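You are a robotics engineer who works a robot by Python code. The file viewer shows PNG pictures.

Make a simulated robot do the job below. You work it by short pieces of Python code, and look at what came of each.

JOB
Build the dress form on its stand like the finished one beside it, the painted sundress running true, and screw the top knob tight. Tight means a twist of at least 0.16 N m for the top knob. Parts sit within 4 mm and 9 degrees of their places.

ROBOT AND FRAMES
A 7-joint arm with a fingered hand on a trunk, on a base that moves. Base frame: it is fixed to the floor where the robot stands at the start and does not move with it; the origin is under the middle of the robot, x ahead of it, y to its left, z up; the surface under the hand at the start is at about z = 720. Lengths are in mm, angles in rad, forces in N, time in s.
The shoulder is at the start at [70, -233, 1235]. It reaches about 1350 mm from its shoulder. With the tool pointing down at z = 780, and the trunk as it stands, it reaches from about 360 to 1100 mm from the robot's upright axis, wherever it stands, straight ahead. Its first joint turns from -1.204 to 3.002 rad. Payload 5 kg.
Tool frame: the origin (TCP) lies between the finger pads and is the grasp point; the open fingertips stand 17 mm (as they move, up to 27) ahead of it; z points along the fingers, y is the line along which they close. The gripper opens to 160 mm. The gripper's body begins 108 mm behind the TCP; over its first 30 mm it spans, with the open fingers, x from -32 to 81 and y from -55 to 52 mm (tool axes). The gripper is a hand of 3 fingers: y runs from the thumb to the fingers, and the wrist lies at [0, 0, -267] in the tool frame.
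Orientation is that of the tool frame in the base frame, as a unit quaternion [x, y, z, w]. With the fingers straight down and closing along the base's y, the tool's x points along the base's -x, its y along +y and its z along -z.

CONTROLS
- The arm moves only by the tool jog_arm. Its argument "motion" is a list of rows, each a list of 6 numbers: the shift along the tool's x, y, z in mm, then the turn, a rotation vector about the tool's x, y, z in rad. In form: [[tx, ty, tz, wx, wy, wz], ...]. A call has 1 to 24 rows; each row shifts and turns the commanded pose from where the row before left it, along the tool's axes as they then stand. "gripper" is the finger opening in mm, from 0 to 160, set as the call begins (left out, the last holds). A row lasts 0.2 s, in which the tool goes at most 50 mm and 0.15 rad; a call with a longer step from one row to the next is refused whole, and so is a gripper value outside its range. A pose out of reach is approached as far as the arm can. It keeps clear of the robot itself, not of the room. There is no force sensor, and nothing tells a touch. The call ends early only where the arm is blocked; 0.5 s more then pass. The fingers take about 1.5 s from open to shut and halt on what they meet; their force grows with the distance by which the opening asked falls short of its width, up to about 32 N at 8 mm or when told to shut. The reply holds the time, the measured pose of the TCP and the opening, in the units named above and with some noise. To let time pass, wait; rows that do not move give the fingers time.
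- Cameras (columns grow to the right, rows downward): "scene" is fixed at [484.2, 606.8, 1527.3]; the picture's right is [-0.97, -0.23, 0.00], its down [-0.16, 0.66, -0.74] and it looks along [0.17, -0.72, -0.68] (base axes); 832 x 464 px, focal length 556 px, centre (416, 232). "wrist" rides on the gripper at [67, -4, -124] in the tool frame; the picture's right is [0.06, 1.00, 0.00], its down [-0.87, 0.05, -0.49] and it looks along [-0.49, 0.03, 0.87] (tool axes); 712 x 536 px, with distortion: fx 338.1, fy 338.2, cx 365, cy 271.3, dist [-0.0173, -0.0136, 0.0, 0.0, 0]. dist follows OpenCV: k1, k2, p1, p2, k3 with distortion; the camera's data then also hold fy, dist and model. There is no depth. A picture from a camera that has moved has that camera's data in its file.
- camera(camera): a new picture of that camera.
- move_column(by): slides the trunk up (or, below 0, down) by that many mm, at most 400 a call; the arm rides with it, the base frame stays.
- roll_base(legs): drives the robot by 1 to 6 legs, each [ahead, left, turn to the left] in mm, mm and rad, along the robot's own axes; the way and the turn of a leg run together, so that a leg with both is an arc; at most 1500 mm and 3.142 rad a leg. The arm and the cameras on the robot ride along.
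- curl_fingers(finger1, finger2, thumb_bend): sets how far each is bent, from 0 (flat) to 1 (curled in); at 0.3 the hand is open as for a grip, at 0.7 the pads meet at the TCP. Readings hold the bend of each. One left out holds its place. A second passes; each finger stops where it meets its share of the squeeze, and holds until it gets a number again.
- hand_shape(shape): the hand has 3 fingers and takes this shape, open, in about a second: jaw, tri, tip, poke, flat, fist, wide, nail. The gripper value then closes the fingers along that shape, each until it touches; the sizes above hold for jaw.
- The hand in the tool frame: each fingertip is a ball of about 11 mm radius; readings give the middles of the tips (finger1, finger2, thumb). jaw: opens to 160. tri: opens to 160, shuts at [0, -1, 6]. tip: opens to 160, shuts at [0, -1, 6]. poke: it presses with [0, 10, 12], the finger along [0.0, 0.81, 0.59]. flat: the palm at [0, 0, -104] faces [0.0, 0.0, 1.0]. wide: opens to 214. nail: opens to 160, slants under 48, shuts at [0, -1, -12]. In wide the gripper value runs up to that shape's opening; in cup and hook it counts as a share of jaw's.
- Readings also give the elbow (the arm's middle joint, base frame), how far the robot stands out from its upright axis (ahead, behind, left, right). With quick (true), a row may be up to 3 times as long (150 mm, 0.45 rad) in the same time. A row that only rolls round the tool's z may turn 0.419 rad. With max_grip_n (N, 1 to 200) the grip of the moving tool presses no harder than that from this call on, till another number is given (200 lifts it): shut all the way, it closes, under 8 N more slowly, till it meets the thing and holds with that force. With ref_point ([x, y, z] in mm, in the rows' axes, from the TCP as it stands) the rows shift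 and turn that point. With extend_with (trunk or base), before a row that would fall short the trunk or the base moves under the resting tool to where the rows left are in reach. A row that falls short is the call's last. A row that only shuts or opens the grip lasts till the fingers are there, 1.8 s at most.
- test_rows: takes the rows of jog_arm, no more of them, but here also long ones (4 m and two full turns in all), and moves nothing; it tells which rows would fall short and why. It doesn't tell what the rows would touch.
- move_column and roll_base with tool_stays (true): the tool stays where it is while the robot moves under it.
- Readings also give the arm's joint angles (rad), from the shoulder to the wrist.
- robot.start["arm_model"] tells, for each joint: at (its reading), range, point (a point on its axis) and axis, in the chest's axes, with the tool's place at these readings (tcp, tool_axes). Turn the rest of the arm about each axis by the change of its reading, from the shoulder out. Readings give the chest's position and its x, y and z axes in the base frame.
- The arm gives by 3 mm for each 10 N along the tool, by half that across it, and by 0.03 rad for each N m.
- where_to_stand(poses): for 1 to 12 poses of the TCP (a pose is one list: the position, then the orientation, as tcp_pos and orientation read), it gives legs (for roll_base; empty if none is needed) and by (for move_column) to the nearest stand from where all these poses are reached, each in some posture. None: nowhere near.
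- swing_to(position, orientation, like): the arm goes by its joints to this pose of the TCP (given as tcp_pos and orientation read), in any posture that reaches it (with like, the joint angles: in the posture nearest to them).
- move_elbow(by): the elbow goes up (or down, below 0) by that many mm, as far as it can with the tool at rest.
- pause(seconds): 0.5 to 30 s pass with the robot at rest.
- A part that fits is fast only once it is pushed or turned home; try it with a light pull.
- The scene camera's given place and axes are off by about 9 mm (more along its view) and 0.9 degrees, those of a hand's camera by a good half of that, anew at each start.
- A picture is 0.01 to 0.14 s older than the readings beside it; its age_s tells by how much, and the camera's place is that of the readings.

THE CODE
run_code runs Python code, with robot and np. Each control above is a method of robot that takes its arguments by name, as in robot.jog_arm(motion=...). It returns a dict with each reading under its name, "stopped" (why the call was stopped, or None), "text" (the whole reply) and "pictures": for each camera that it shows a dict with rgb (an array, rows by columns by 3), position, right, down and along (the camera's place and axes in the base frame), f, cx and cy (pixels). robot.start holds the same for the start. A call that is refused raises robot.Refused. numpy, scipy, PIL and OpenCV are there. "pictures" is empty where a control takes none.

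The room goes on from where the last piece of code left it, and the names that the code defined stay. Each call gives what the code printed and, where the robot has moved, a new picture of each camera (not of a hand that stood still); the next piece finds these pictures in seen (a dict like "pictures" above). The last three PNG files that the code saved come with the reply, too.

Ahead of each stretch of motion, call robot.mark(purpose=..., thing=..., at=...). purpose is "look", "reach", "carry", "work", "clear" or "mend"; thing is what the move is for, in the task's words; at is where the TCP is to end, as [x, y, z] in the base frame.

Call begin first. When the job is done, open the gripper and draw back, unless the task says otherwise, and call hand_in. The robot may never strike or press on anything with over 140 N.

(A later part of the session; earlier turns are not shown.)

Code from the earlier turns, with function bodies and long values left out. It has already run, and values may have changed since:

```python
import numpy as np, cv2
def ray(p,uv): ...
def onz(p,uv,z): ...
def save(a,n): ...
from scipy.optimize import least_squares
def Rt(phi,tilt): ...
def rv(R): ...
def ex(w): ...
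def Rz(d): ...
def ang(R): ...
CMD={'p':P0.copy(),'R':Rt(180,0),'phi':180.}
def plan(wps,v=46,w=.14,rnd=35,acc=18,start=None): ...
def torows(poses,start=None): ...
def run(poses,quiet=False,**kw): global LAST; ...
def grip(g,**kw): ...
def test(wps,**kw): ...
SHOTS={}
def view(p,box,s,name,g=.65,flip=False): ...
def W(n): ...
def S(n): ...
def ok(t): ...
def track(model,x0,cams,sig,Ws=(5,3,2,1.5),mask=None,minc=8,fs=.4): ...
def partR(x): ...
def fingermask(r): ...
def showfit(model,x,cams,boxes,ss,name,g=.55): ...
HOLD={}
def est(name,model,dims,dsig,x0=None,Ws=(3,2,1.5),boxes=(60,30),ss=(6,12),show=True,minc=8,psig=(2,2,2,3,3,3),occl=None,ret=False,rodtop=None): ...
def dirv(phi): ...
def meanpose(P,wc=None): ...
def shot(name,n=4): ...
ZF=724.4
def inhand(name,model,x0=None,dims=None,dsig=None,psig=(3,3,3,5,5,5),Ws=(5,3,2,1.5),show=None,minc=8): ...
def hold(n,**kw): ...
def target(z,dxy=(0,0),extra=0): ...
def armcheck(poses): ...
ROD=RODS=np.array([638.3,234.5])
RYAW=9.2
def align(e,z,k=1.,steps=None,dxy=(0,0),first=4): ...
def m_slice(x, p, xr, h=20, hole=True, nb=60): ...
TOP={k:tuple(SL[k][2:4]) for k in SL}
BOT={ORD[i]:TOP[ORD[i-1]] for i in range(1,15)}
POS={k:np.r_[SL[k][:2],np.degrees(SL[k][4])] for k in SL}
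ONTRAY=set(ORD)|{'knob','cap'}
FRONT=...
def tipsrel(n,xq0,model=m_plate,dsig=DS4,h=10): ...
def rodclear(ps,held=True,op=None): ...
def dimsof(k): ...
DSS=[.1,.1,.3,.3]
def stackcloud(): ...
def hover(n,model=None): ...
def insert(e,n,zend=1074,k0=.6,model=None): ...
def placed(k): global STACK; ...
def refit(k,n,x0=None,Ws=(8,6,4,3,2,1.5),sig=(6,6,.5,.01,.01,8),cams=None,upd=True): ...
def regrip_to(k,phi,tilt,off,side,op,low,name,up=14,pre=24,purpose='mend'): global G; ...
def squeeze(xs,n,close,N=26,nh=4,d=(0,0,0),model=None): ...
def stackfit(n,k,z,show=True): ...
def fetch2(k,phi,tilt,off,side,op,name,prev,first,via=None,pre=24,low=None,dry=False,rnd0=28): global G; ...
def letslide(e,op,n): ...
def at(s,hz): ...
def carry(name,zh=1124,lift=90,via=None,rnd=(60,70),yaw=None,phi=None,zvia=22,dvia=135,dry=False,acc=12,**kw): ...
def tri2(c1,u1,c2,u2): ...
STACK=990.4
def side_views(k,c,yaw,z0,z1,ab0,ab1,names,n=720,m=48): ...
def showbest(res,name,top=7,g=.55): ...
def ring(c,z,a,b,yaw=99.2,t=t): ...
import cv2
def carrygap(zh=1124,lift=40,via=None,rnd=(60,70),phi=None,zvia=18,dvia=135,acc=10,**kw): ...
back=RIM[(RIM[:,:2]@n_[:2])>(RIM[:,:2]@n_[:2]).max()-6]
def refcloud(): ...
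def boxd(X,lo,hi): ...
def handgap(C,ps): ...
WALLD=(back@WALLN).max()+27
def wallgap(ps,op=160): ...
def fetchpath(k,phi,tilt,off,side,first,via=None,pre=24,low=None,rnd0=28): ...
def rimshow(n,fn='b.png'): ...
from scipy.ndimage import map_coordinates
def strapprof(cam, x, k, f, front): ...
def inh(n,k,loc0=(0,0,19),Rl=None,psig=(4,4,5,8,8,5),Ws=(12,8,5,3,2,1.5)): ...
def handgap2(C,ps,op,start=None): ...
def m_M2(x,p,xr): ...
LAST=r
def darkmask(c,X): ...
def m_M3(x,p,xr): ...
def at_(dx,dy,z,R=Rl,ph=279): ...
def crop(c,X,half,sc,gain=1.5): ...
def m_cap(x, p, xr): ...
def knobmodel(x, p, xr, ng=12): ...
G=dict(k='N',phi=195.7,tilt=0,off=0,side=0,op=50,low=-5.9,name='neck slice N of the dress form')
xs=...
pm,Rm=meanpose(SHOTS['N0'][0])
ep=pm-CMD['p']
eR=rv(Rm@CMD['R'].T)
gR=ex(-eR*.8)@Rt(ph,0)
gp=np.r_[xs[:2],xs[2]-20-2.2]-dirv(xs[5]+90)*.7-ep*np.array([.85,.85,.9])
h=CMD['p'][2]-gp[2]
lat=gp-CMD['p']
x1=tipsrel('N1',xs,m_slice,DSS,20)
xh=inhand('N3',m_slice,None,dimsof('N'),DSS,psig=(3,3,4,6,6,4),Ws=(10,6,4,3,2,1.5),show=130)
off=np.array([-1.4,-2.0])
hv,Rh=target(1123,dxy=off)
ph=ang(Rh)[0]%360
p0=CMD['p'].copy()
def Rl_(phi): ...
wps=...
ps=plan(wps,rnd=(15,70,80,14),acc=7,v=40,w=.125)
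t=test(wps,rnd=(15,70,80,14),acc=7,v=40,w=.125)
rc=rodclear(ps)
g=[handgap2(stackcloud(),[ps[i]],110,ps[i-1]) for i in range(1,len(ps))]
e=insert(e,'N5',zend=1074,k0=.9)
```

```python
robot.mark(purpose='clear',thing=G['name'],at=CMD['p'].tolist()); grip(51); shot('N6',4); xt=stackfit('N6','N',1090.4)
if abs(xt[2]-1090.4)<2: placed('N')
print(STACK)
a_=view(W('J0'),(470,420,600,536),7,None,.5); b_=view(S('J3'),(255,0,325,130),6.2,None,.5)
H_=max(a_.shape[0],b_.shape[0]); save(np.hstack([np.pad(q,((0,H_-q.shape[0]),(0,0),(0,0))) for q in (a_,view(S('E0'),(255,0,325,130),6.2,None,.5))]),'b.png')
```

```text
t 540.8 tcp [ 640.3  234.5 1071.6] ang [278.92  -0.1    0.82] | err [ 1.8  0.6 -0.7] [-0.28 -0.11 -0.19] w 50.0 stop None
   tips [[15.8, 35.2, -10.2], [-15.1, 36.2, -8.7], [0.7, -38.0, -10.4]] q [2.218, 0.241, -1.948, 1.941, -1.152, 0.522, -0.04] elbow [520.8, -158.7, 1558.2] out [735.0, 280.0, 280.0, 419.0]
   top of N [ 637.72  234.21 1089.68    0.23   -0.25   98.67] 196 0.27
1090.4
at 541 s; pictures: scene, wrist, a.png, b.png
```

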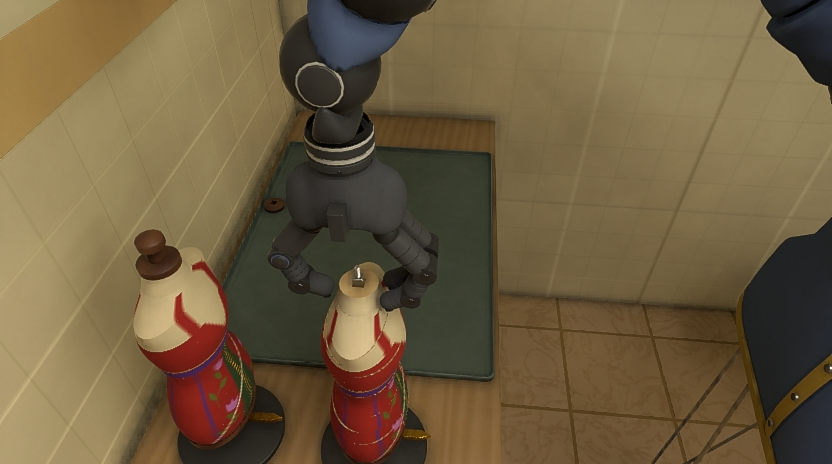

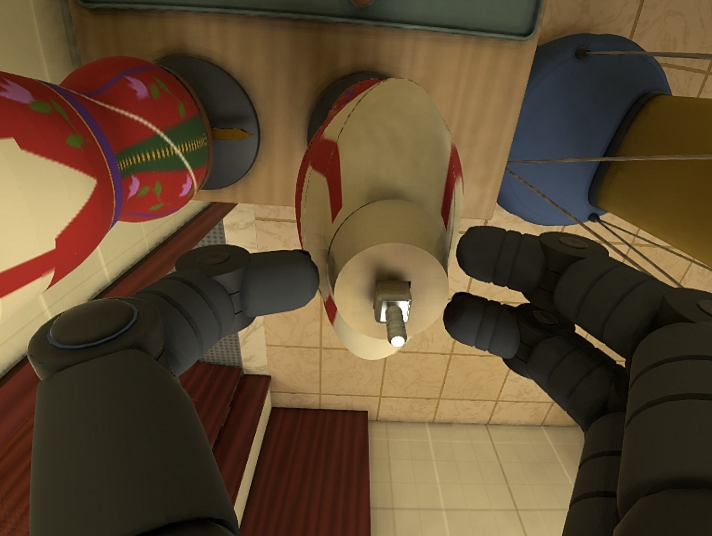

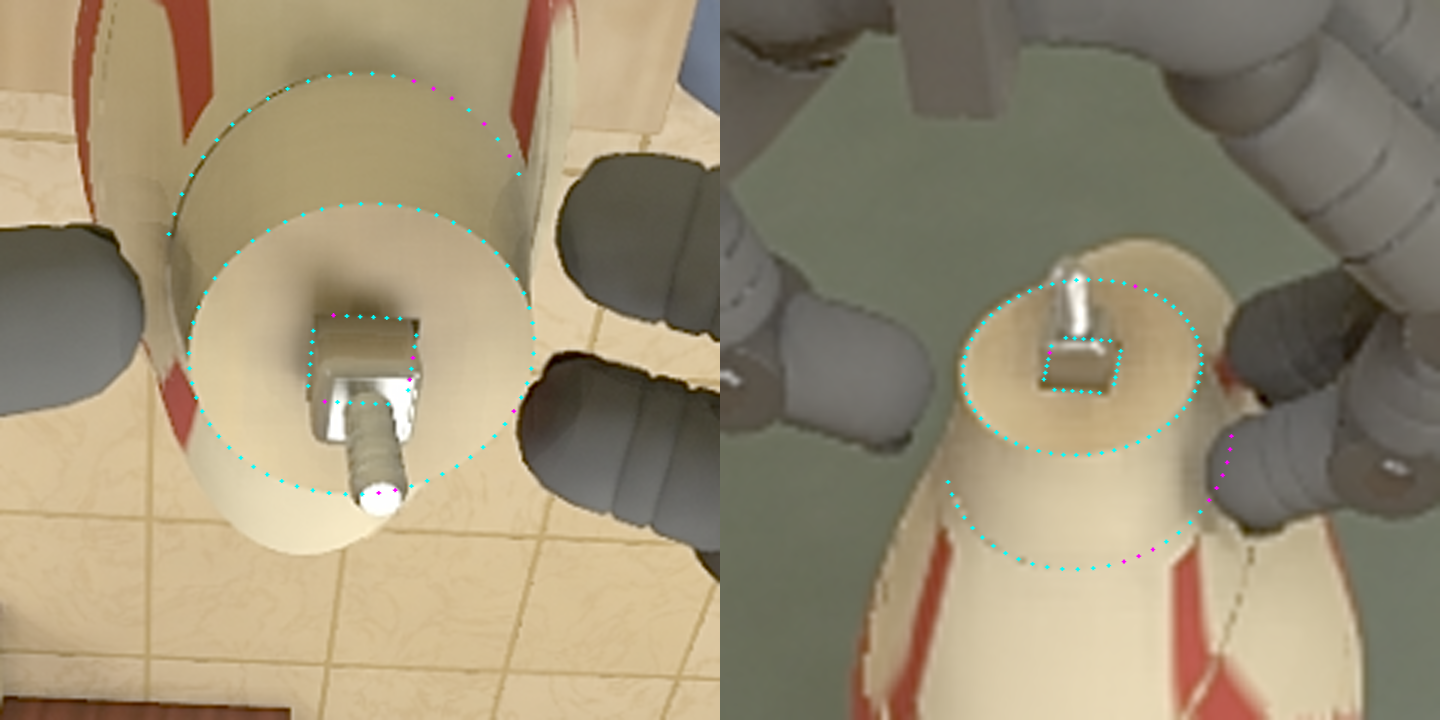

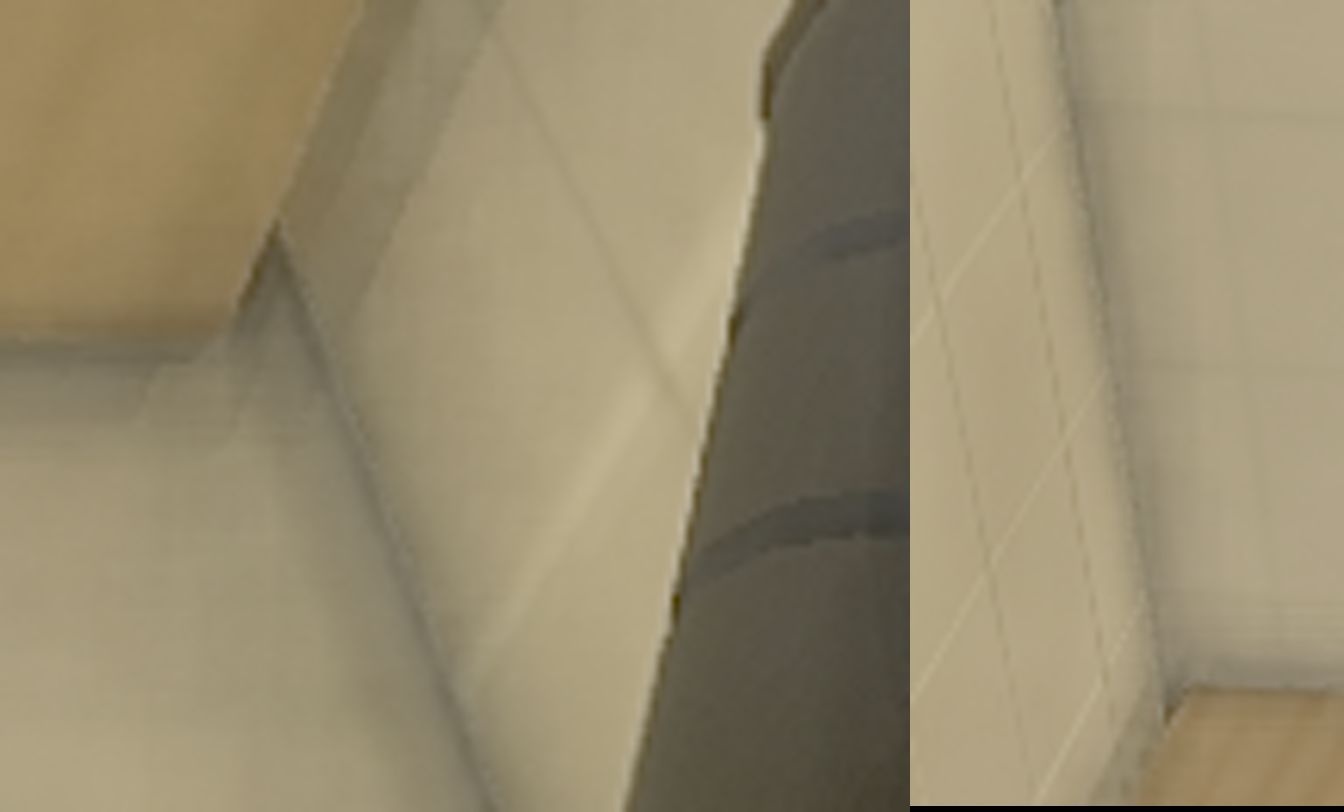

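```python
nW=dirv(8.3)
def trace(c,uv):
    v=ray(c,uv); v=np.array(v).reshape(-1)[:3]; return np.array([c['position']@nW,c['position'][2]]),np.array([v@nW,v[2]])
L=[('M0',trace(W('M0'),(300,421))),('J0',trace(W('J0'),(470+560/7,420+520/7))),('scene',trace(S('E0'),(200+70/5,95+770/5))),('scene2',trace(S('E0'),(200+445/5,95+62/5)))]
for D in (1020,1025,1030,1035,1040,1045): print(D,[(n,round(o[1]+d[1]*(D-o[0])/d[0],1)) for n,(o,d) in L])
print('rim',(back@nW).max(),'WALLD',WALLD,'cap',np.r_[POS['cap'][:2],0]@nW,'table corner',np.array(onz(W('J0'),(501.4,468.6),720)).ravel()@nW,np.array(onz(S('E0'),(300.2,111),720)).ravel()@nW)
view(W('M0'),(230,330,570,536),3.5,'a.png');
```

```text
1020 [('M0', np.float64(772.7)), ('J0', np.float64(771.1)), ('scene', np.float64(784.2)), ('scene2', np.float64(771.5))]
1025 [('M0', np.float64(769.0)), ('J0', np.float64(766.5)), ('scene', np.float64(775.9)), ('scene2', np.float64(763.0))]
1030 [('M0', np.float64(765.4)), ('J0', np.float64(761.9)), ('scene', np.float64(767.6)), ('scene2', np.float64(754.5))]
1035 [('M0', np.float64(761.7)), ('J0', np.float64(757.2)), ('scene', np.float64(759.2)), ('scene2', np.float64(746.1))]
1040 [('M0', np.float64(758.0)), ('J0', np.float64(752.6)), ('scene', np.float64(750.9)), ('scene2', np.float64(737.6))]
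1045 [('M0', np.float64(754.3)), ('J0', np.float64(748.0)), ('scene', np.float64(742.6)), ('scene2', np.float64(729.1))]
rim 997.150007080652 WALLD 1024.150007080652 cap 969.2318931564544 table corner 1016.4173681947425 1013.9663020801368
at 541 s; pictures: a.png
```

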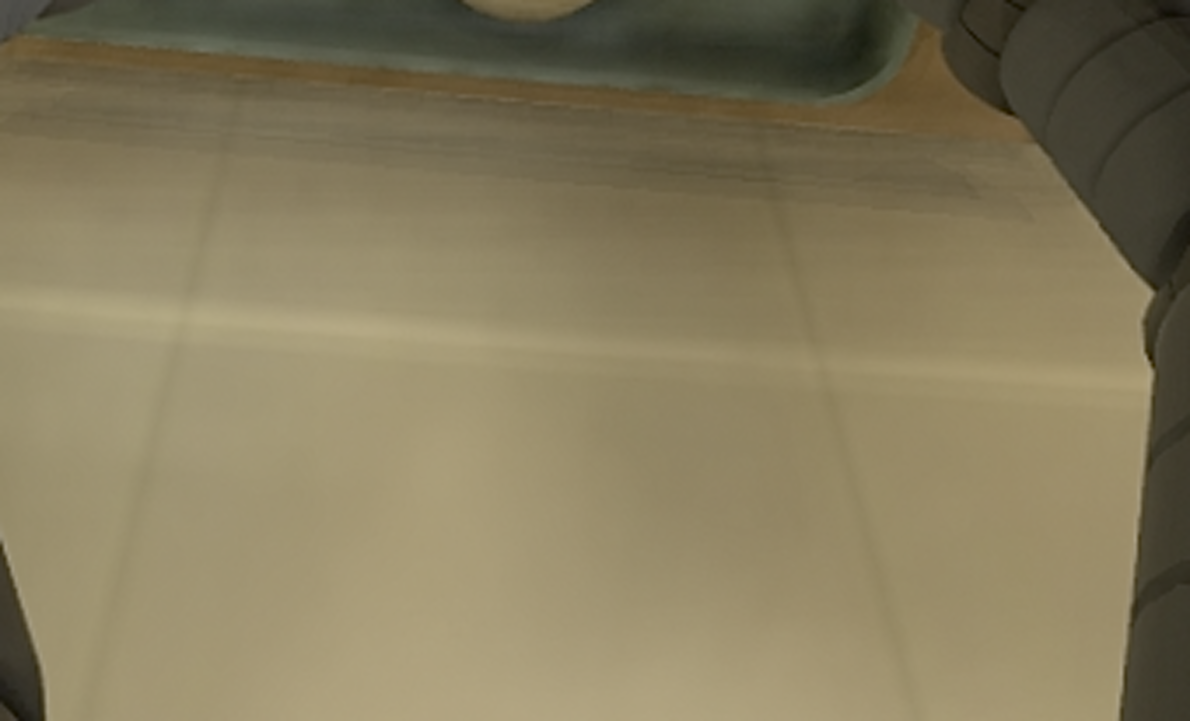

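```python
def ridge(c,pts,W_=4):
    g=c['rgb'].astype(float).sum(2); g=cv2.GaussianBlur(g,(0,0),.8); out=[]; pts=np.array(pts,float); t=pts[-1]-pts[0]; t/=np.linalg.norm(t); n=np.array([-t[1],t[0]]); ss=np.arange(-W_,W_+.01,.1)
    for p in pts:
        v=np.mean([map_coordinates(g,[(p[1]+ss*n[1]+k*t[1]),(p[0]+ss*n[0]+k*t[0])],order=1) for k in range(-3,4)],0); v=v-np.linspace(v[0],v[-1],len(v)); out.append(p+n*ss[v.argmax()])
    return np.array(out)
obs=[(S('E0'),ridge(S('E0'),np.linspace((216,245),(285,115),10))),(W('M0'),ridge(W('M0'),np.linspace((240,417),(550,439),8),6)),(W('J0'),ridge(W('J0'),np.linspace((541,512),(572,458),5),6))]
def f(x):
    n=dirv(x[0]); r=[]
    for c,uv in obs:
        for q in uv:
            v=np.array(ray(c,q)).ravel()[:3]; k=(x[1]+np.array([1016.4,-253,0])@n-c['position']@n)/(v@n); r.append(c['position'][2]+k*v[2]-x[2])
    return np.array(r)
r_=least_squares(f,[8.3,55,765],loss='soft_l1'); print(r_.x.round(1),f(r_.x).round(1))
```

```text
[  7.9  67.1 759. ] [-0.6  0.4 -0.5  0.2 -0.3 -0.  -0.1  0.2  0.5  0.4  0.4  0.5  0.1 -0.1  0.1  0.1 -0.2 -0.1 -0.7 -0.5 -0.4 -0.1  0.6]
at 541 s; pictures: none, as the robot has not moved
```

```python
WALLN=dirv(7.9); WALLD=np.array([1016.4,-253,0])@WALLN+67
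G=dict(k='cap',phi=198.3,tilt=0,off=0,side=0,op=51,low=-5.9,name='brown cap of the dress form')
gR=Rt(198.3,0); gp=np.r_[POS['cap'][:2],ZF-1]
wps=[(CMD['p']+dirv(279)*62+[0,0,30],Rt(277,0),277),(np.array([720,60,1075.]),Rt(258,0),258),(gp+[-45,25,75],Rt(201,0),201),(gp+[0,0,22],gR,198.3)]
ps=plan(wps,rnd=[25,90,35],acc=14); armcheck(ps); t=robot.test_rows(motion=torows(ps)); g=[handgap2(stackcloud(),[ps[i]],110,ps[i-1]) for i in range(1,len(ps))]; g2=handgap2(refcloud(),ps,120); wg=wallgap(ps,120)
print(len(ps),t['text'].split('\n')[0],'stack gap (box)',g,'ref',g2,'wall',wg,[np.round(p[0]).tolist() for p in ps[:6]])
```

```text
wrist/forearm axis to rod [230. 315.] to finished form 264 joint margin 0.24 last q [ 1.65  0.41 -2.32  0.8  -1.06  0.54  0.18]
19 every row is in reach stack gap (box) [0, 0, 16, 23, 41, 66, 98, 132, 167, 204, 242, 277, 314, 348, 381, 413, 439, 454] ref 96 wall -3 [[640.0, 222.0, 1078.0], [644.0, 198.0, 1090.0], [656.0, 160.0, 1099.0], [680.0, 123.0, 1090.0], [704.0, 87.0, 1079.0], [728.0, 54.0, 1061.0]]
at 541 s; pictures: scene, wrist
```

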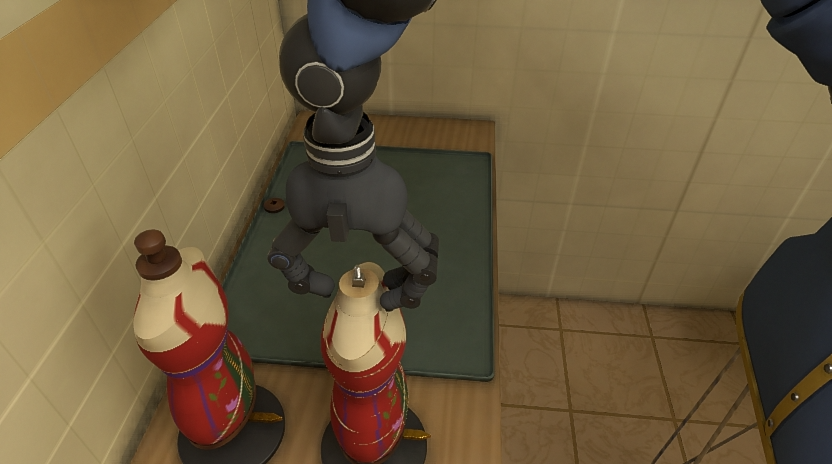

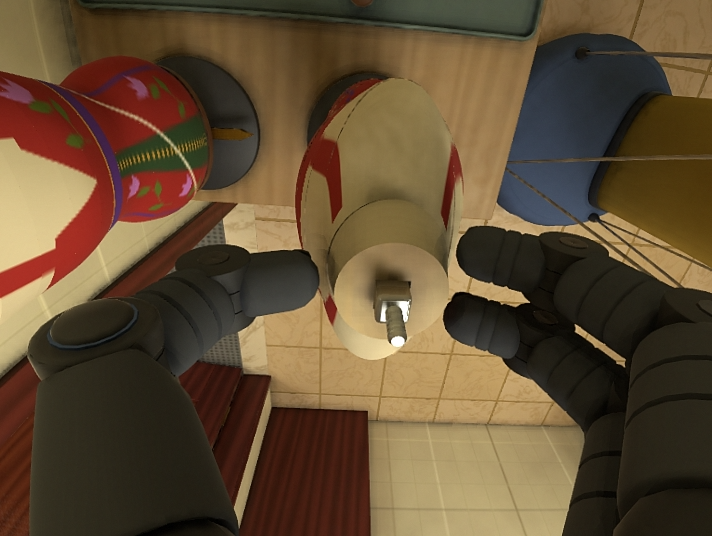

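```python
robot.mark(purpose='reach',thing=G['name'],at=gp.tolist()); run(ps); shot('C0',4); w=W('C0')
DC=np.array([22.96,7.97,11.98,12.66]); DCS=[.05,.08,.08,.06]
xs,inf=track(m_cap,np.r_[POS['cap'][:2],ZF+12,0,0,POS['cap'][2],DC],[w],np.r_[4,4,3,.3,.3,3,DCS],Ws=(10,8,5,3,2,1.5),mask=fingermask(LAST)); print(xs.round(2),inf['n'],inf['med'],'pose-cmd',(meanpose(SHOTS['C0'][0])[0]-CMD['p']).round(2))
showfit(m_cap,xs,[w],[(130,130,640,420)],[2.8],'a.png'); rimshow('C0')
```

```text
t 545.7 tcp [1014.3 -258.3  750. ] ang [198.19  -0.05  -0.34] | err [-2.1 -5.3  4.6] [-0.34 -0.05 -0.11] w 50.0 stop None
   tips [[15.8, 35.2, -10.2], [-15.1, 36.2, -8.7], [0.3, -37.6, -10.6]] q [1.641, 0.438, -2.213, 0.787, -1.15, 0.456, 0.113] elbow [590.3, -272.8, 1246.7] out [1069.0, 280.0, 280.0, 543.0]
[1017.58 -250.08  734.62   -0.06   -0.02   -4.67   22.96    7.93   11.99   12.66] 89 0.09 pose-cmd [-0.86 -2.65  2.85]
at 546 s; pictures: scene, wrist, a.png, b.png
```

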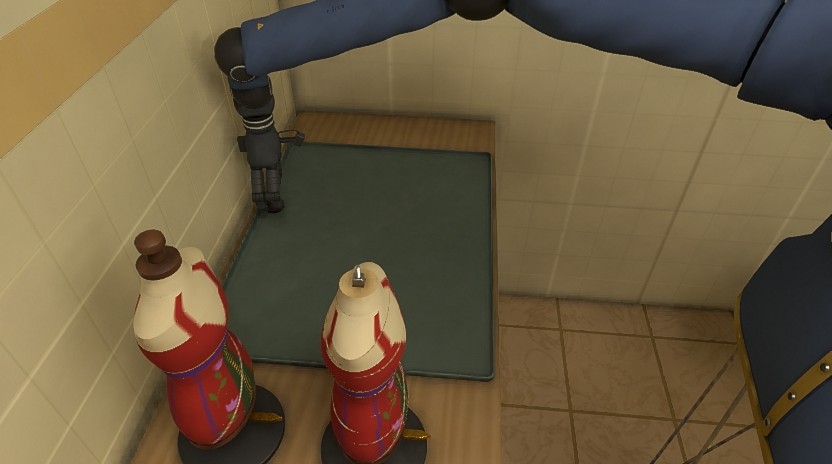

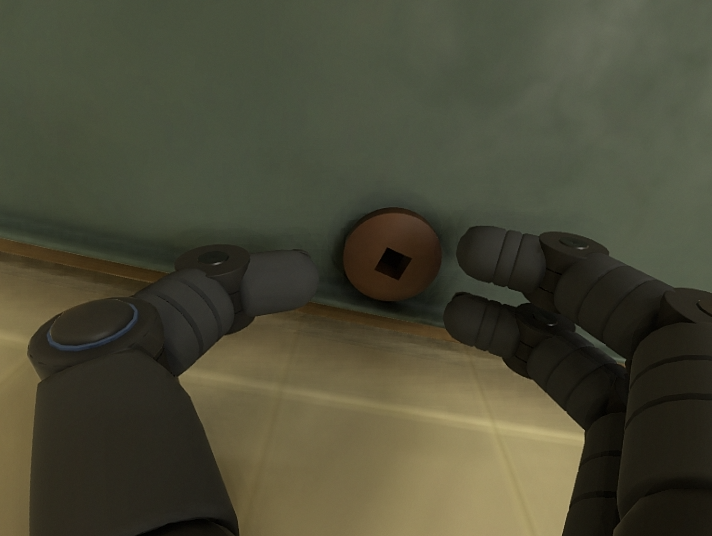

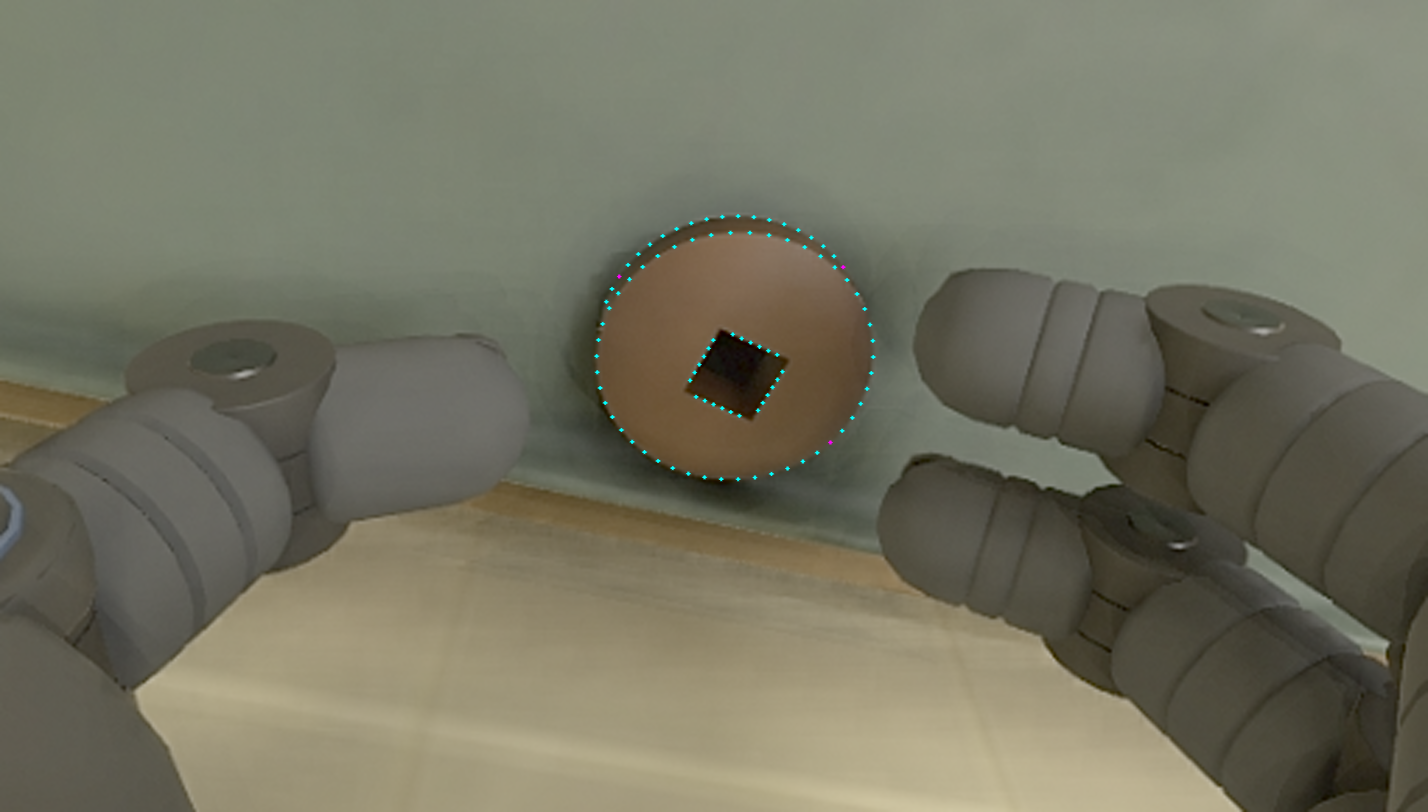

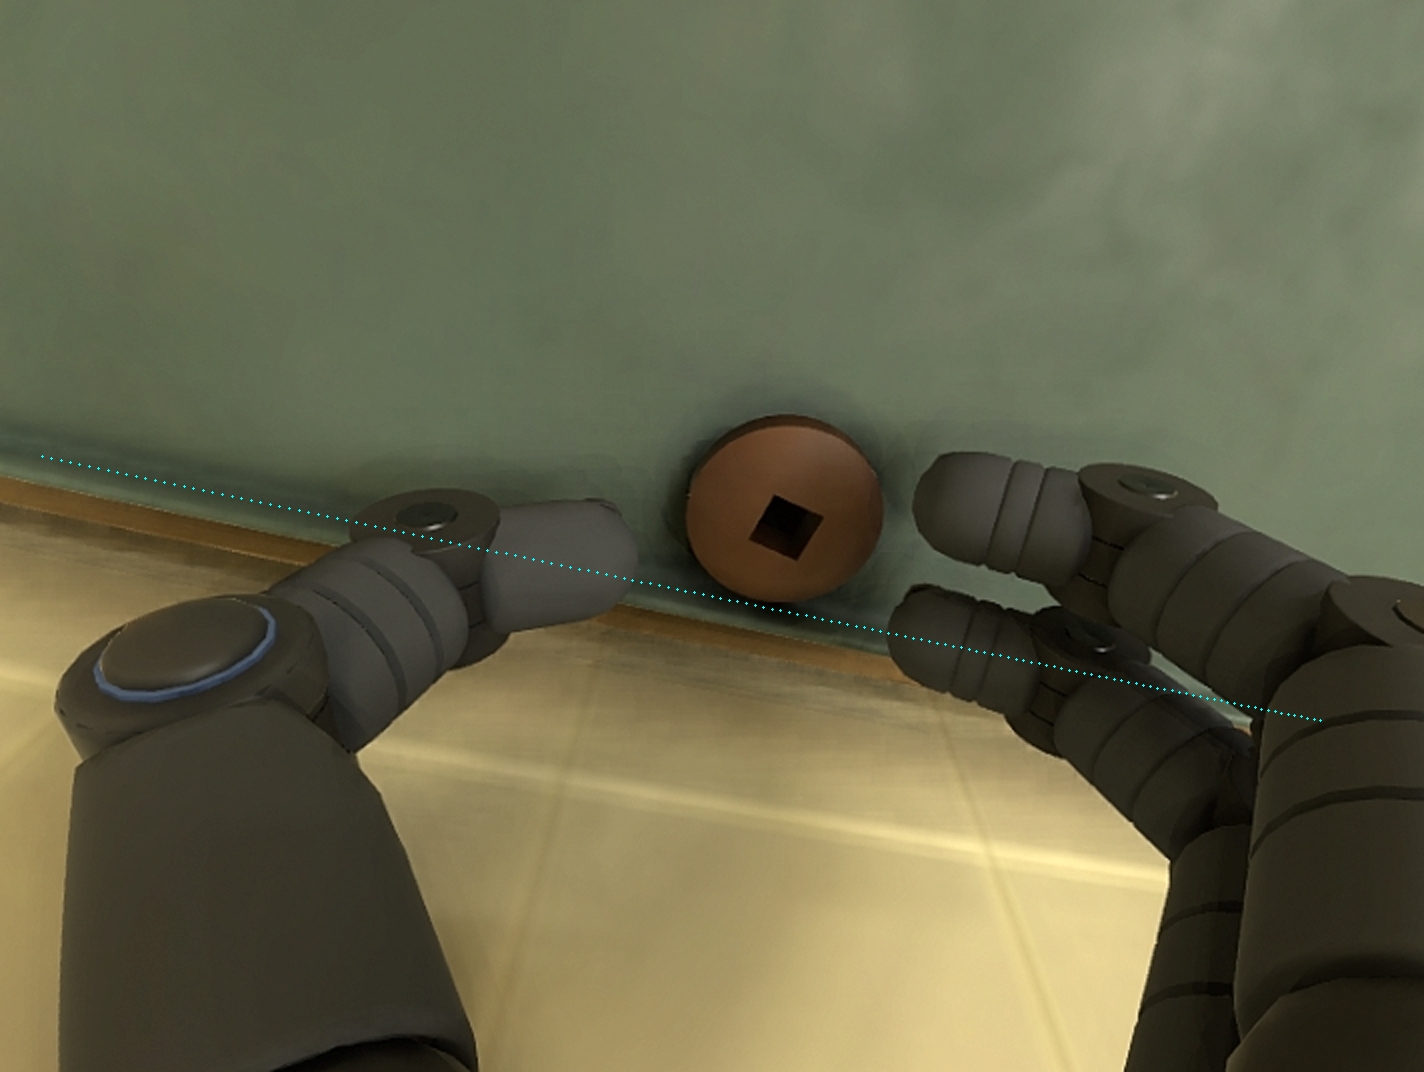

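```python
pm,Rm=meanpose(SHOTS['C0'][0]); ep=pm-CMD['p']; eR=rv(Rm@CMD['R'].T)
ph=198.3; gR=ex(-eR*.8)@Rt(ph,0)
gp=np.r_[xs[:2],xs[2]-12-2.4]-dirv(108.3)*1.0-ep*np.array([.9,.9,.9])
h=CMD['p'][2]-gp[2]; lat=gp-CMD['p']; lat[2]=0; print(lat,h)
run([(CMD['p']+lat*a-[0,0,h*b],gR,ph) for a,b in ((.6,.1),(1,.32),(1,.64),(1,.87),(1,.97),(1,1))]); shot('C1',2); x1=tipsrel('C1',xs,m_cap,DCS,12)
T=np.array(LAST['fingertips']); p_,R_=meanpose(SHOTS['C1'][0]); rel=(p_+T@R_.T-x1[:3])@partR(x1)+[0,0,12]
if rel[:,2].max()<12.3:
    run([(CMD['p']-[0,0,1.3],CMD['R'],CMD['phi'])]*6,gripper=28,quiet=True); hold(1); shot('C2',4)
    HOLD.clear(); HOLD.update(h=12,ab=(23,23),yaw=RYAW+90)
    xh=inhand('C2',m_cap,x1,dsig=DCS,psig=(4,4,3,3,3,5),Ws=(10,6,4,3,2,1.5)); _=tipsrel('C2',xh,m_cap,DCS,12)
    robot.mark(purpose='carry',thing=G['name'],at=[ROD[0],ROD[1],1090])
    p0=CMD['p'].copy(); run([(p0+[0,0,z],CMD['R'],CMD['phi']) for z in (2,5,10,15)]); shot('C3',3)
    xh=inhand('C3',m_cap,None,DC,DCS,psig=(3,3,4,6,6,4),Ws=(10,6,4,3,2,1.5),show=120); _=tipsrel('C3',xh,m_cap,DCS,12)
```

```text
[2.266 4.363 0.   ] 27.74434121302704
t 547.4 tcp [1016.  -252.6  724.7] ang [198.06  -0.02  -0.11] | err [-2.7 -4.   7. ] [-0.26 -0.06 -0.34] w 50.1 stop None
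   tips [[15.8, 35.2, -10.2], [-15.4, 35.5, -9.6], [0.0, -37.4, -12.3]] q [1.602, 0.417, -2.211, 0.742, -1.131, 0.463, 0.108] elbow [595.8, -263.3, 1226.1] out [1072.0, 280.0, 280.0, 531.0]
C1 [1016.76 -250.19  733.48   -0.04    0.12   -4.33] 90 0.08 tcp rel [ 0.77 -0.52  0.63] ang [202.49   0.11   0.  ] tips [[-27.3, 26.0, 10.8], [1.4, 38.2, 10.3], [15.1, -35.1, 12.9]]
at 547 s; pictures: scene, wrist
```

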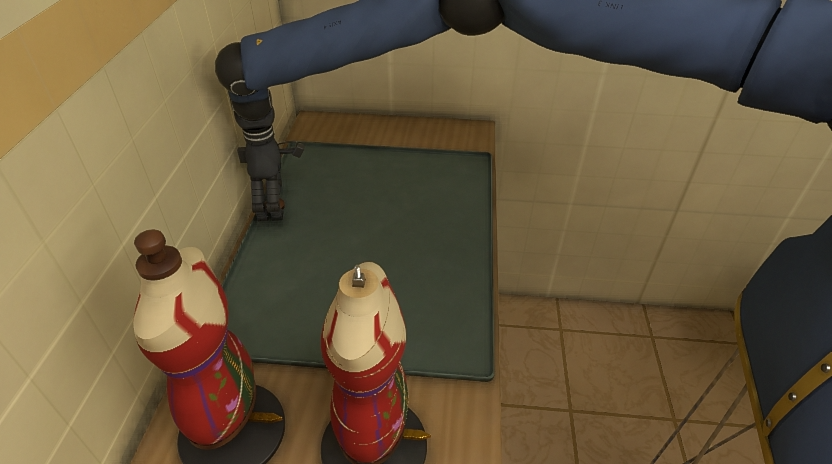

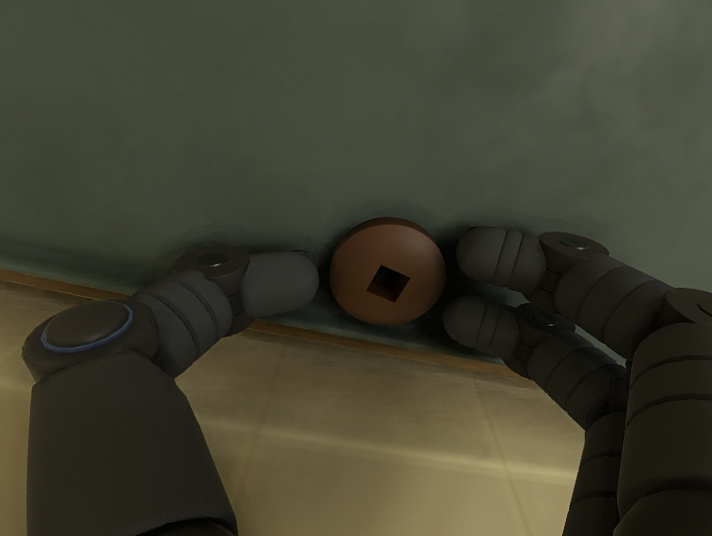

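```python
run([(CMD['p']-[0,0,2.6],CMD['R'],CMD['phi'])]*6,gripper=28,quiet=True); hold(1); shot('C2',4)
HOLD.clear(); HOLD.update(h=12,ab=(23,23),yaw=RYAW+90)
xh=inhand('C2',m_cap,x1,dsig=DCS,psig=(4,4,3,3,3,5),Ws=(10,6,4,3,2,1.5)); _=tipsrel('C2',xh,m_cap,DCS,12)
robot.mark(purpose='carry',thing=G['name'],at=[ROD[0],ROD[1],1090])
p0=CMD['p'].copy(); run([(p0+[0,0,z],CMD['R'],CMD['phi']) for z in (2,5,10,15)]); shot('C3',3)
xh=inhand('C3',m_cap,None,DC,DCS,psig=(3,3,4,6,6,4),Ws=(10,6,4,3,2,1.5),show=120); _=tipsrel('C3',xh,m_cap,DCS,12)
```

```text
t 549.0 tcp [1016.9 -252.7  723.2] ang [198.06   0.19  -0.26] | err [-1.8 -4.1  8.1] [-0.34 -0.3  -0.34] w 35.9 stop None
   tips [[15.1, 28.9, -11.7], [-14.9, 28.9, -12.3], [-0.6, -28.5, -13.8]] q [1.599, 0.417, -2.211, 0.744, -1.129, 0.456, 0.11] elbow [596.3, -268.7, 1223.8] out [1072.0, 280.0, 280.0, 530.0]
   in hand [ 0.16  1.46 -1.98] world tilt/yaw [ 0.1 -0.1 -4.9]  n 72 med 0.05
C2 [1016.75 -249.65  733.69    0.17   -0.09   -4.9 ] 71 0.05 tcp rel [ 0.74 -1.29 -2.01] ang [203.08  -0.06  -0.24] tips [[-24.5, 19.4, 9.6], [3.1, 31.2, 10.2], [12.5, -27.2, 11.9]]
t 550.3 tcp [1017.6 -252.   734.7] ang [198.06   0.19  -0.26] | err [-1.1 -3.4  4.6] [-0.34 -0.3  -0.34] w 34.7 stop None
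   tips [[15.1, 28.9, -11.7], [-14.9, 28.9, -12.3], [0.3, -29.2, -12.7]] q [1.614, 0.422, -2.208, 0.757, -1.143, 0.454, 0.11] elbow [597.2, -266.2, 1235.1] out [1072.0, 280.0, 280.0, 534.0]
   in hand [-5.79  2.06  2.86] world tilt/yaw [  8.2 -12.8  -7.1] moved [-5.95  0.6   4.84] [ -4.  -14.4   2.2] n 70 med 0.59
C3 [1020.42 -248.1   741.72    7.46  -12.86   -7.35] 69 0.51 tcp rel [-3.66 -3.62  4.27] ang [205.9  -14.51  -3.16] tips [[-27.1, 18.0, 17.8], [-0.7, 30.4, 10.8], [11.4, -28.0, 18.2]]
at 550 s; pictures: scene, wrist, a.png
```

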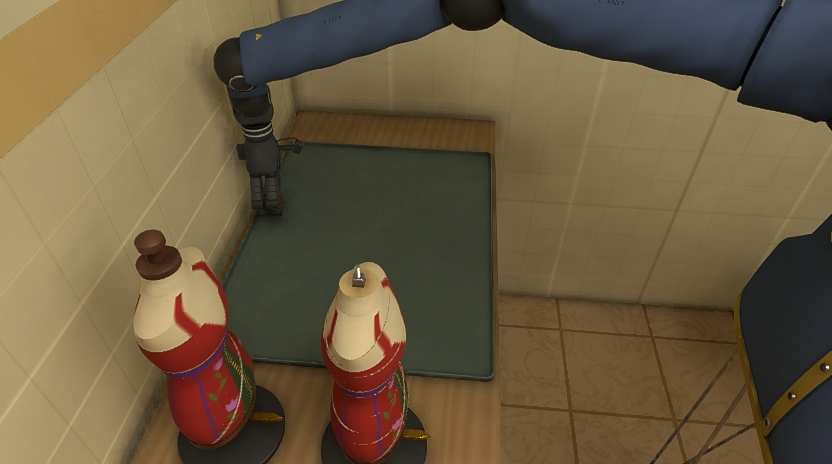

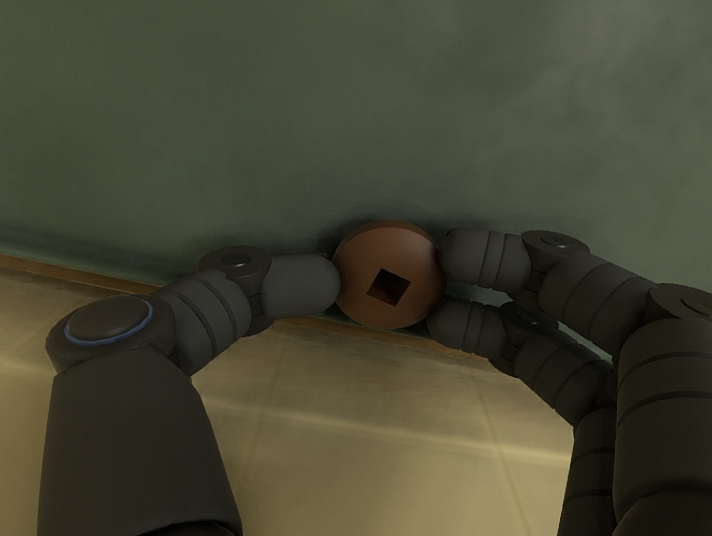

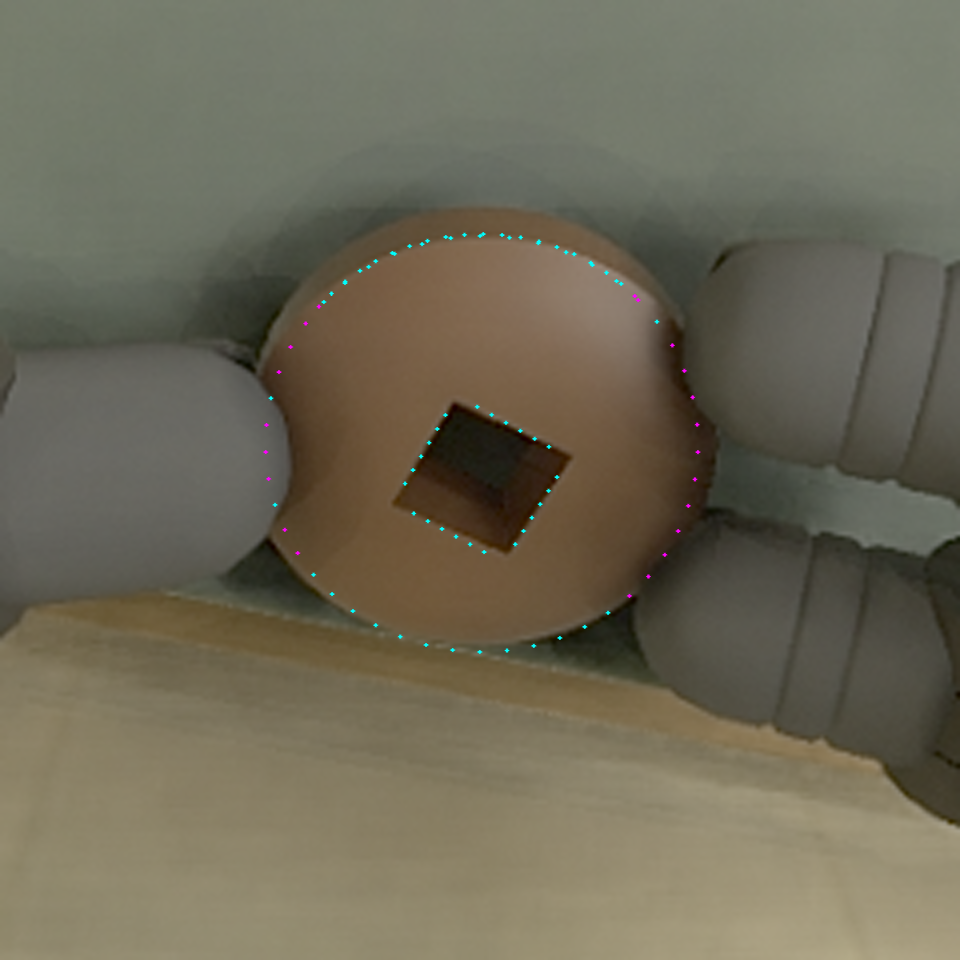

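```python
xh2=inhand('C2',m_cap,x1,dsig=DCS,psig=(4,4,3,3,3,5),Ws=(10,6,4,3,2,1.5))
xh=inhand('C3',m_cap,None,DC,DCS,psig=(3,3,3,4,4,4),Ws=(3,3,2,1.5),show=120); _=tipsrel('C3',xh,m_cap,DCS,12)
```

```text
in hand [ 0.16  1.46 -1.98] world tilt/yaw [ 0.1 -0.1 -4.9] moved [ 5.95 -0.6  -4.84] [ 4.  14.4 -2.2] n 72 med 0.05
   in hand [ 0.15  1.06 -1.54] world tilt/yaw [ 1.2  0.2 -5. ] moved [-0.01 -0.41  0.45] [-1.1 -0.   0.1] n 72 med 0.07
C3 [1017.75 -249.44  746.49    1.2     0.2    -5.03] 72 0.06 tcp rel [ 0.57 -0.94 -1.52] ang [203.16  -0.13  -1.31] tips [[-24.8, 19.9, 9.5], [2.8, 31.8, 10.1], [11.7, -27.6, 11.8]]
at 550 s; pictures: a.png
```

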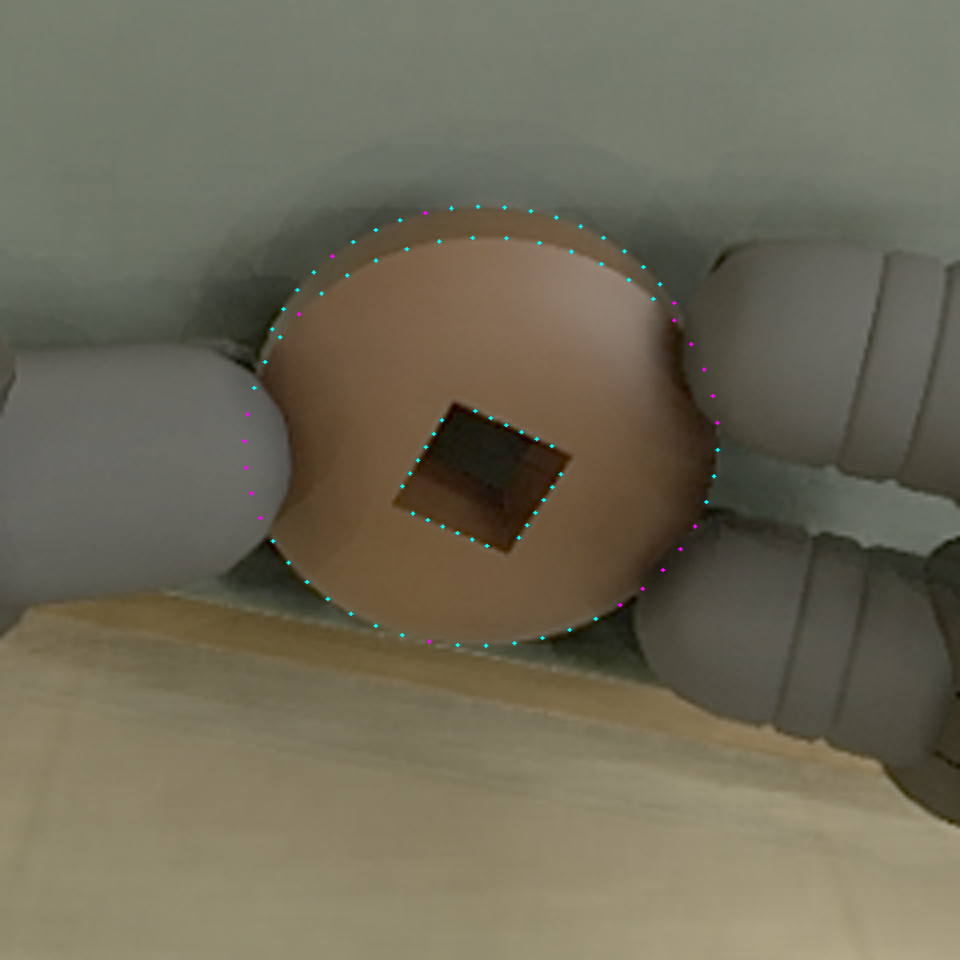

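```python
ONTRAY.discard('cap'); HOLD['yaw']=RYAW+90
off=np.array([-1.6,-1.4]); hv,Rh=target(1123,dxy=off); ph=ang(Rh)[0]%360; p0=CMD['p'].copy(); print(hv,ph,ang(Rh))
wps=[(p0+[-14,0,18],CMD['R'],CMD['phi']),(p0+[-70,18,34],Rl_(CMD['phi']+12),CMD['phi']+12),(np.array([790,-85,850.]),Rl_(280),280),(np.array([690,65,1138.]),Rh,ph),(hv+[8,-24,12],Rh,ph),(hv,Rh,ph)]
kw=dict(rnd=(12,40,80,80,14),acc=7,v=40,w=.125)
ps=plan(wps,**kw); armcheck(ps); t=test(wps,**kw); rc=rodclear(ps); g=[handgap2(stackcloud(),[ps[i]],110,ps[i-1]) for i in range(1,len(ps))]; g2=handgap2(refcloud(),ps,110)
print(len(ps),rc,g,g2,[wallgap([p],110) for p in ps[:8]])
if ok(t) and abs(ph-302)<4 and min(r_[0] for r_ in rc)>7 and min(g)>8 and g2>30:
    run(ps); shot('C4',4); inhand('C4',m_cap,None,DC,DCS,psig=(2,2,2,2,2,2),Ws=(3,2,1.5)); e=est('C4',m_cap,DC,DCS,boxes=(110,40),ss=(3,9))
```

```text
[ 637.541  233.811 1121.489] 302.35766278512904 (np.float64(302.35766278512904), np.float64(-0.14228109418261378), np.float64(-1.3114547566608539))
   wrist/forearm axis to rod [273. 333.] to finished form 297 joint margin 0.23 last q [ 2.27  0.27 -1.89  1.94 -1.19  0.56 -0.46]
24 every row is in reach
fingertips at the last pose, as now bent (base frame): [[622.0, 208.0, 1133.0], [606.0, 233.0, 1132.0], [663.0, 251.0, 1135.0]]
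29 [(13.4, 28.8), (46.5, 28.8), (9.0, 28.8)] [450, 435, 417, 398, 375, 350, 328, 307, 284, 262, 243, 225, 207, 188, 174, 168, 164, 144, 124, 103, 85, 72, 50, 28, 25, 21, 15, 12] 106 [-2, 7, 22, 40, 57, 70, 83, 97]
t 557.7 tcp [ 639.4  236.5 1122.8] ang [301.95  -0.48  -0.79] | err [1.9 2.7 1.3] [-0.56  0.26 -0.41] w 34.1 stop None
   tips [[14.7, 28.2, -12.2], [-14.9, 28.9, -12.3], [0.3, -29.2, -12.7]] q [2.258, 0.26, -1.887, 1.932, -1.213, 0.553, -0.459] elbow [503.3, -175.8, 1576.9] out [722.0, 280.0, 280.0, 426.0]
   in hand [-0.04  0.89 -1.03] world tilt/yaw [-0.6  0.2 98.9] moved [-0.19 -0.17  0.5 ] [-0.   0.2 -0. ] n 62 med 0.09
   seen: under-rod [-1.36  0.61] z 1122.8 tilt [-0.45  0.37] yaw 98.8 dims [22.96  7.92 12.   12.67] sd [0.17 0.35 0.38 0.27 0.3  0.75] [(62, 0.09), (73, 0.13)]
   true-cmd [0.24 1.69 0.4 ] in hand moved [-0.07  0.02  0.09] [-0.1 -0.2  0.1]
at 558 s; pictures: scene, wrist, a.png
```

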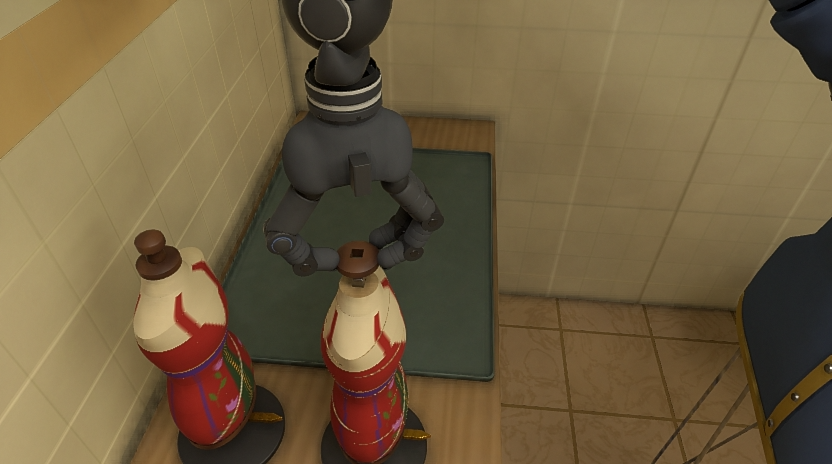

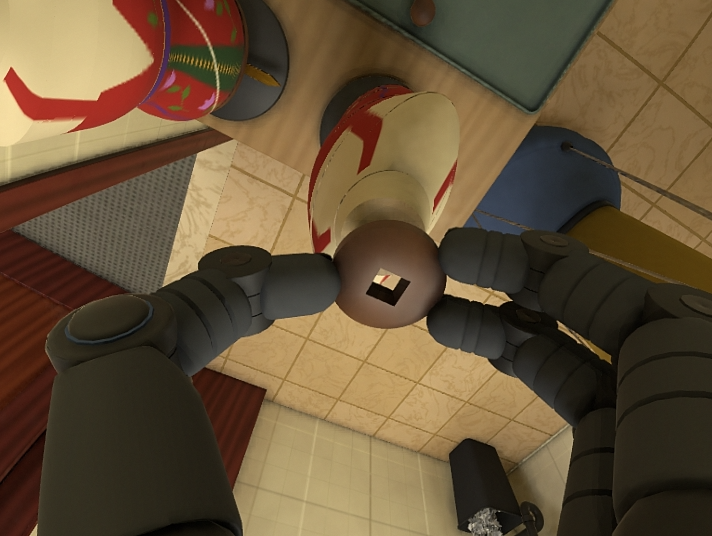

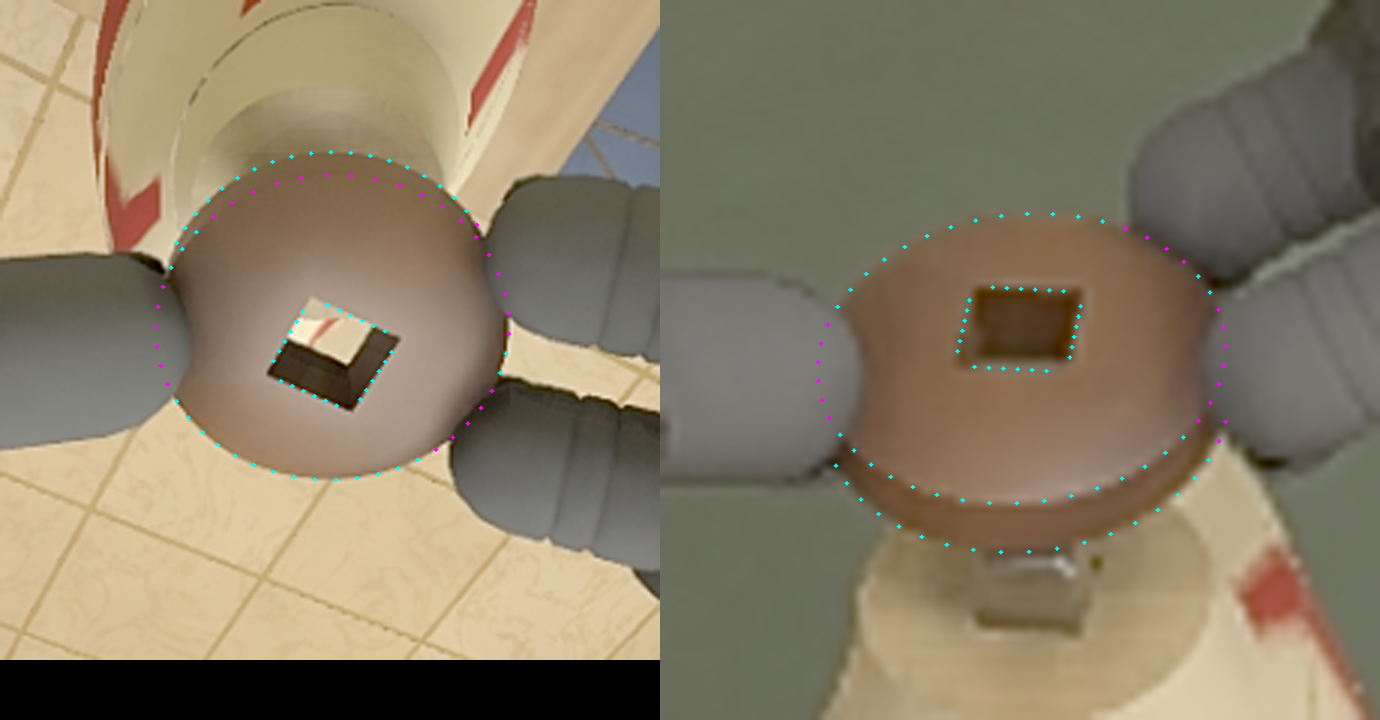

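```python
def capest(n): shot(n,4); return est(n,m_cap,DC,DCS,boxes=(110,40),ss=(3,9))
run(align(e,1104,first=2,k=.9),quiet=True); e=capest('C5')
err=np.linalg.norm(e['b'][:2]-ROD)
if err<1.3 and np.abs(e['x'][3:5]).max()<1.2 and abs(e['x'][5]-99.2)<2:
    z0=e['b'][2]; run(align(e,0,steps=[z0-.7,z0-1.8,1100,1097,1094,1092],k=.85)); e=capest('C6')
```

```text
seen: under-rod [0.89 0.13] z 1103.7 tilt [-0.31 -0.43] yaw 99.3 dims [22.96  7.94 11.99 12.67] sd [0.16 0.34 0.39 0.25 0.29 0.73] [(65, 0.09), (76, 0.12)]
   true-cmd [1.07 1.71 0.01] in hand moved [ 0.07 -0.01 -0.08] [ 0.   0.2 -0.1]
t 560.4 tcp [ 639.6  236.1 1091.7] ang [302.1    0.11  -1.38] | err [1.4 2.6 0.7] [-0.39 -0.01 -0.43] w 34.1 stop None
   tips [[14.7, 28.2, -12.2], [-14.9, 28.9, -12.3], [0.3, -29.2, -12.7]] q [2.217, 0.269, -1.895, 1.955, -1.189, 0.497, -0.443] elbow [517.9, -178.3, 1553.2] out [723.0, 280.0, 280.0, 432.0]
   seen: under-rod [ 0.16 -0.21] z 1092.2 tilt [0.3  0.28] yaw 99.3 dims [22.95  7.92 12.   12.65] sd [0.17 0.34 0.4  0.29 0.31 0.87] [(65, 0.07), (71, 0.18)]
   true-cmd [1.13 1.27 0.18] in hand moved [-0.    0.07 -0.06] [-0.  -0.2 -0.2]
at 560 s; pictures: scene, wrist, a.png
```

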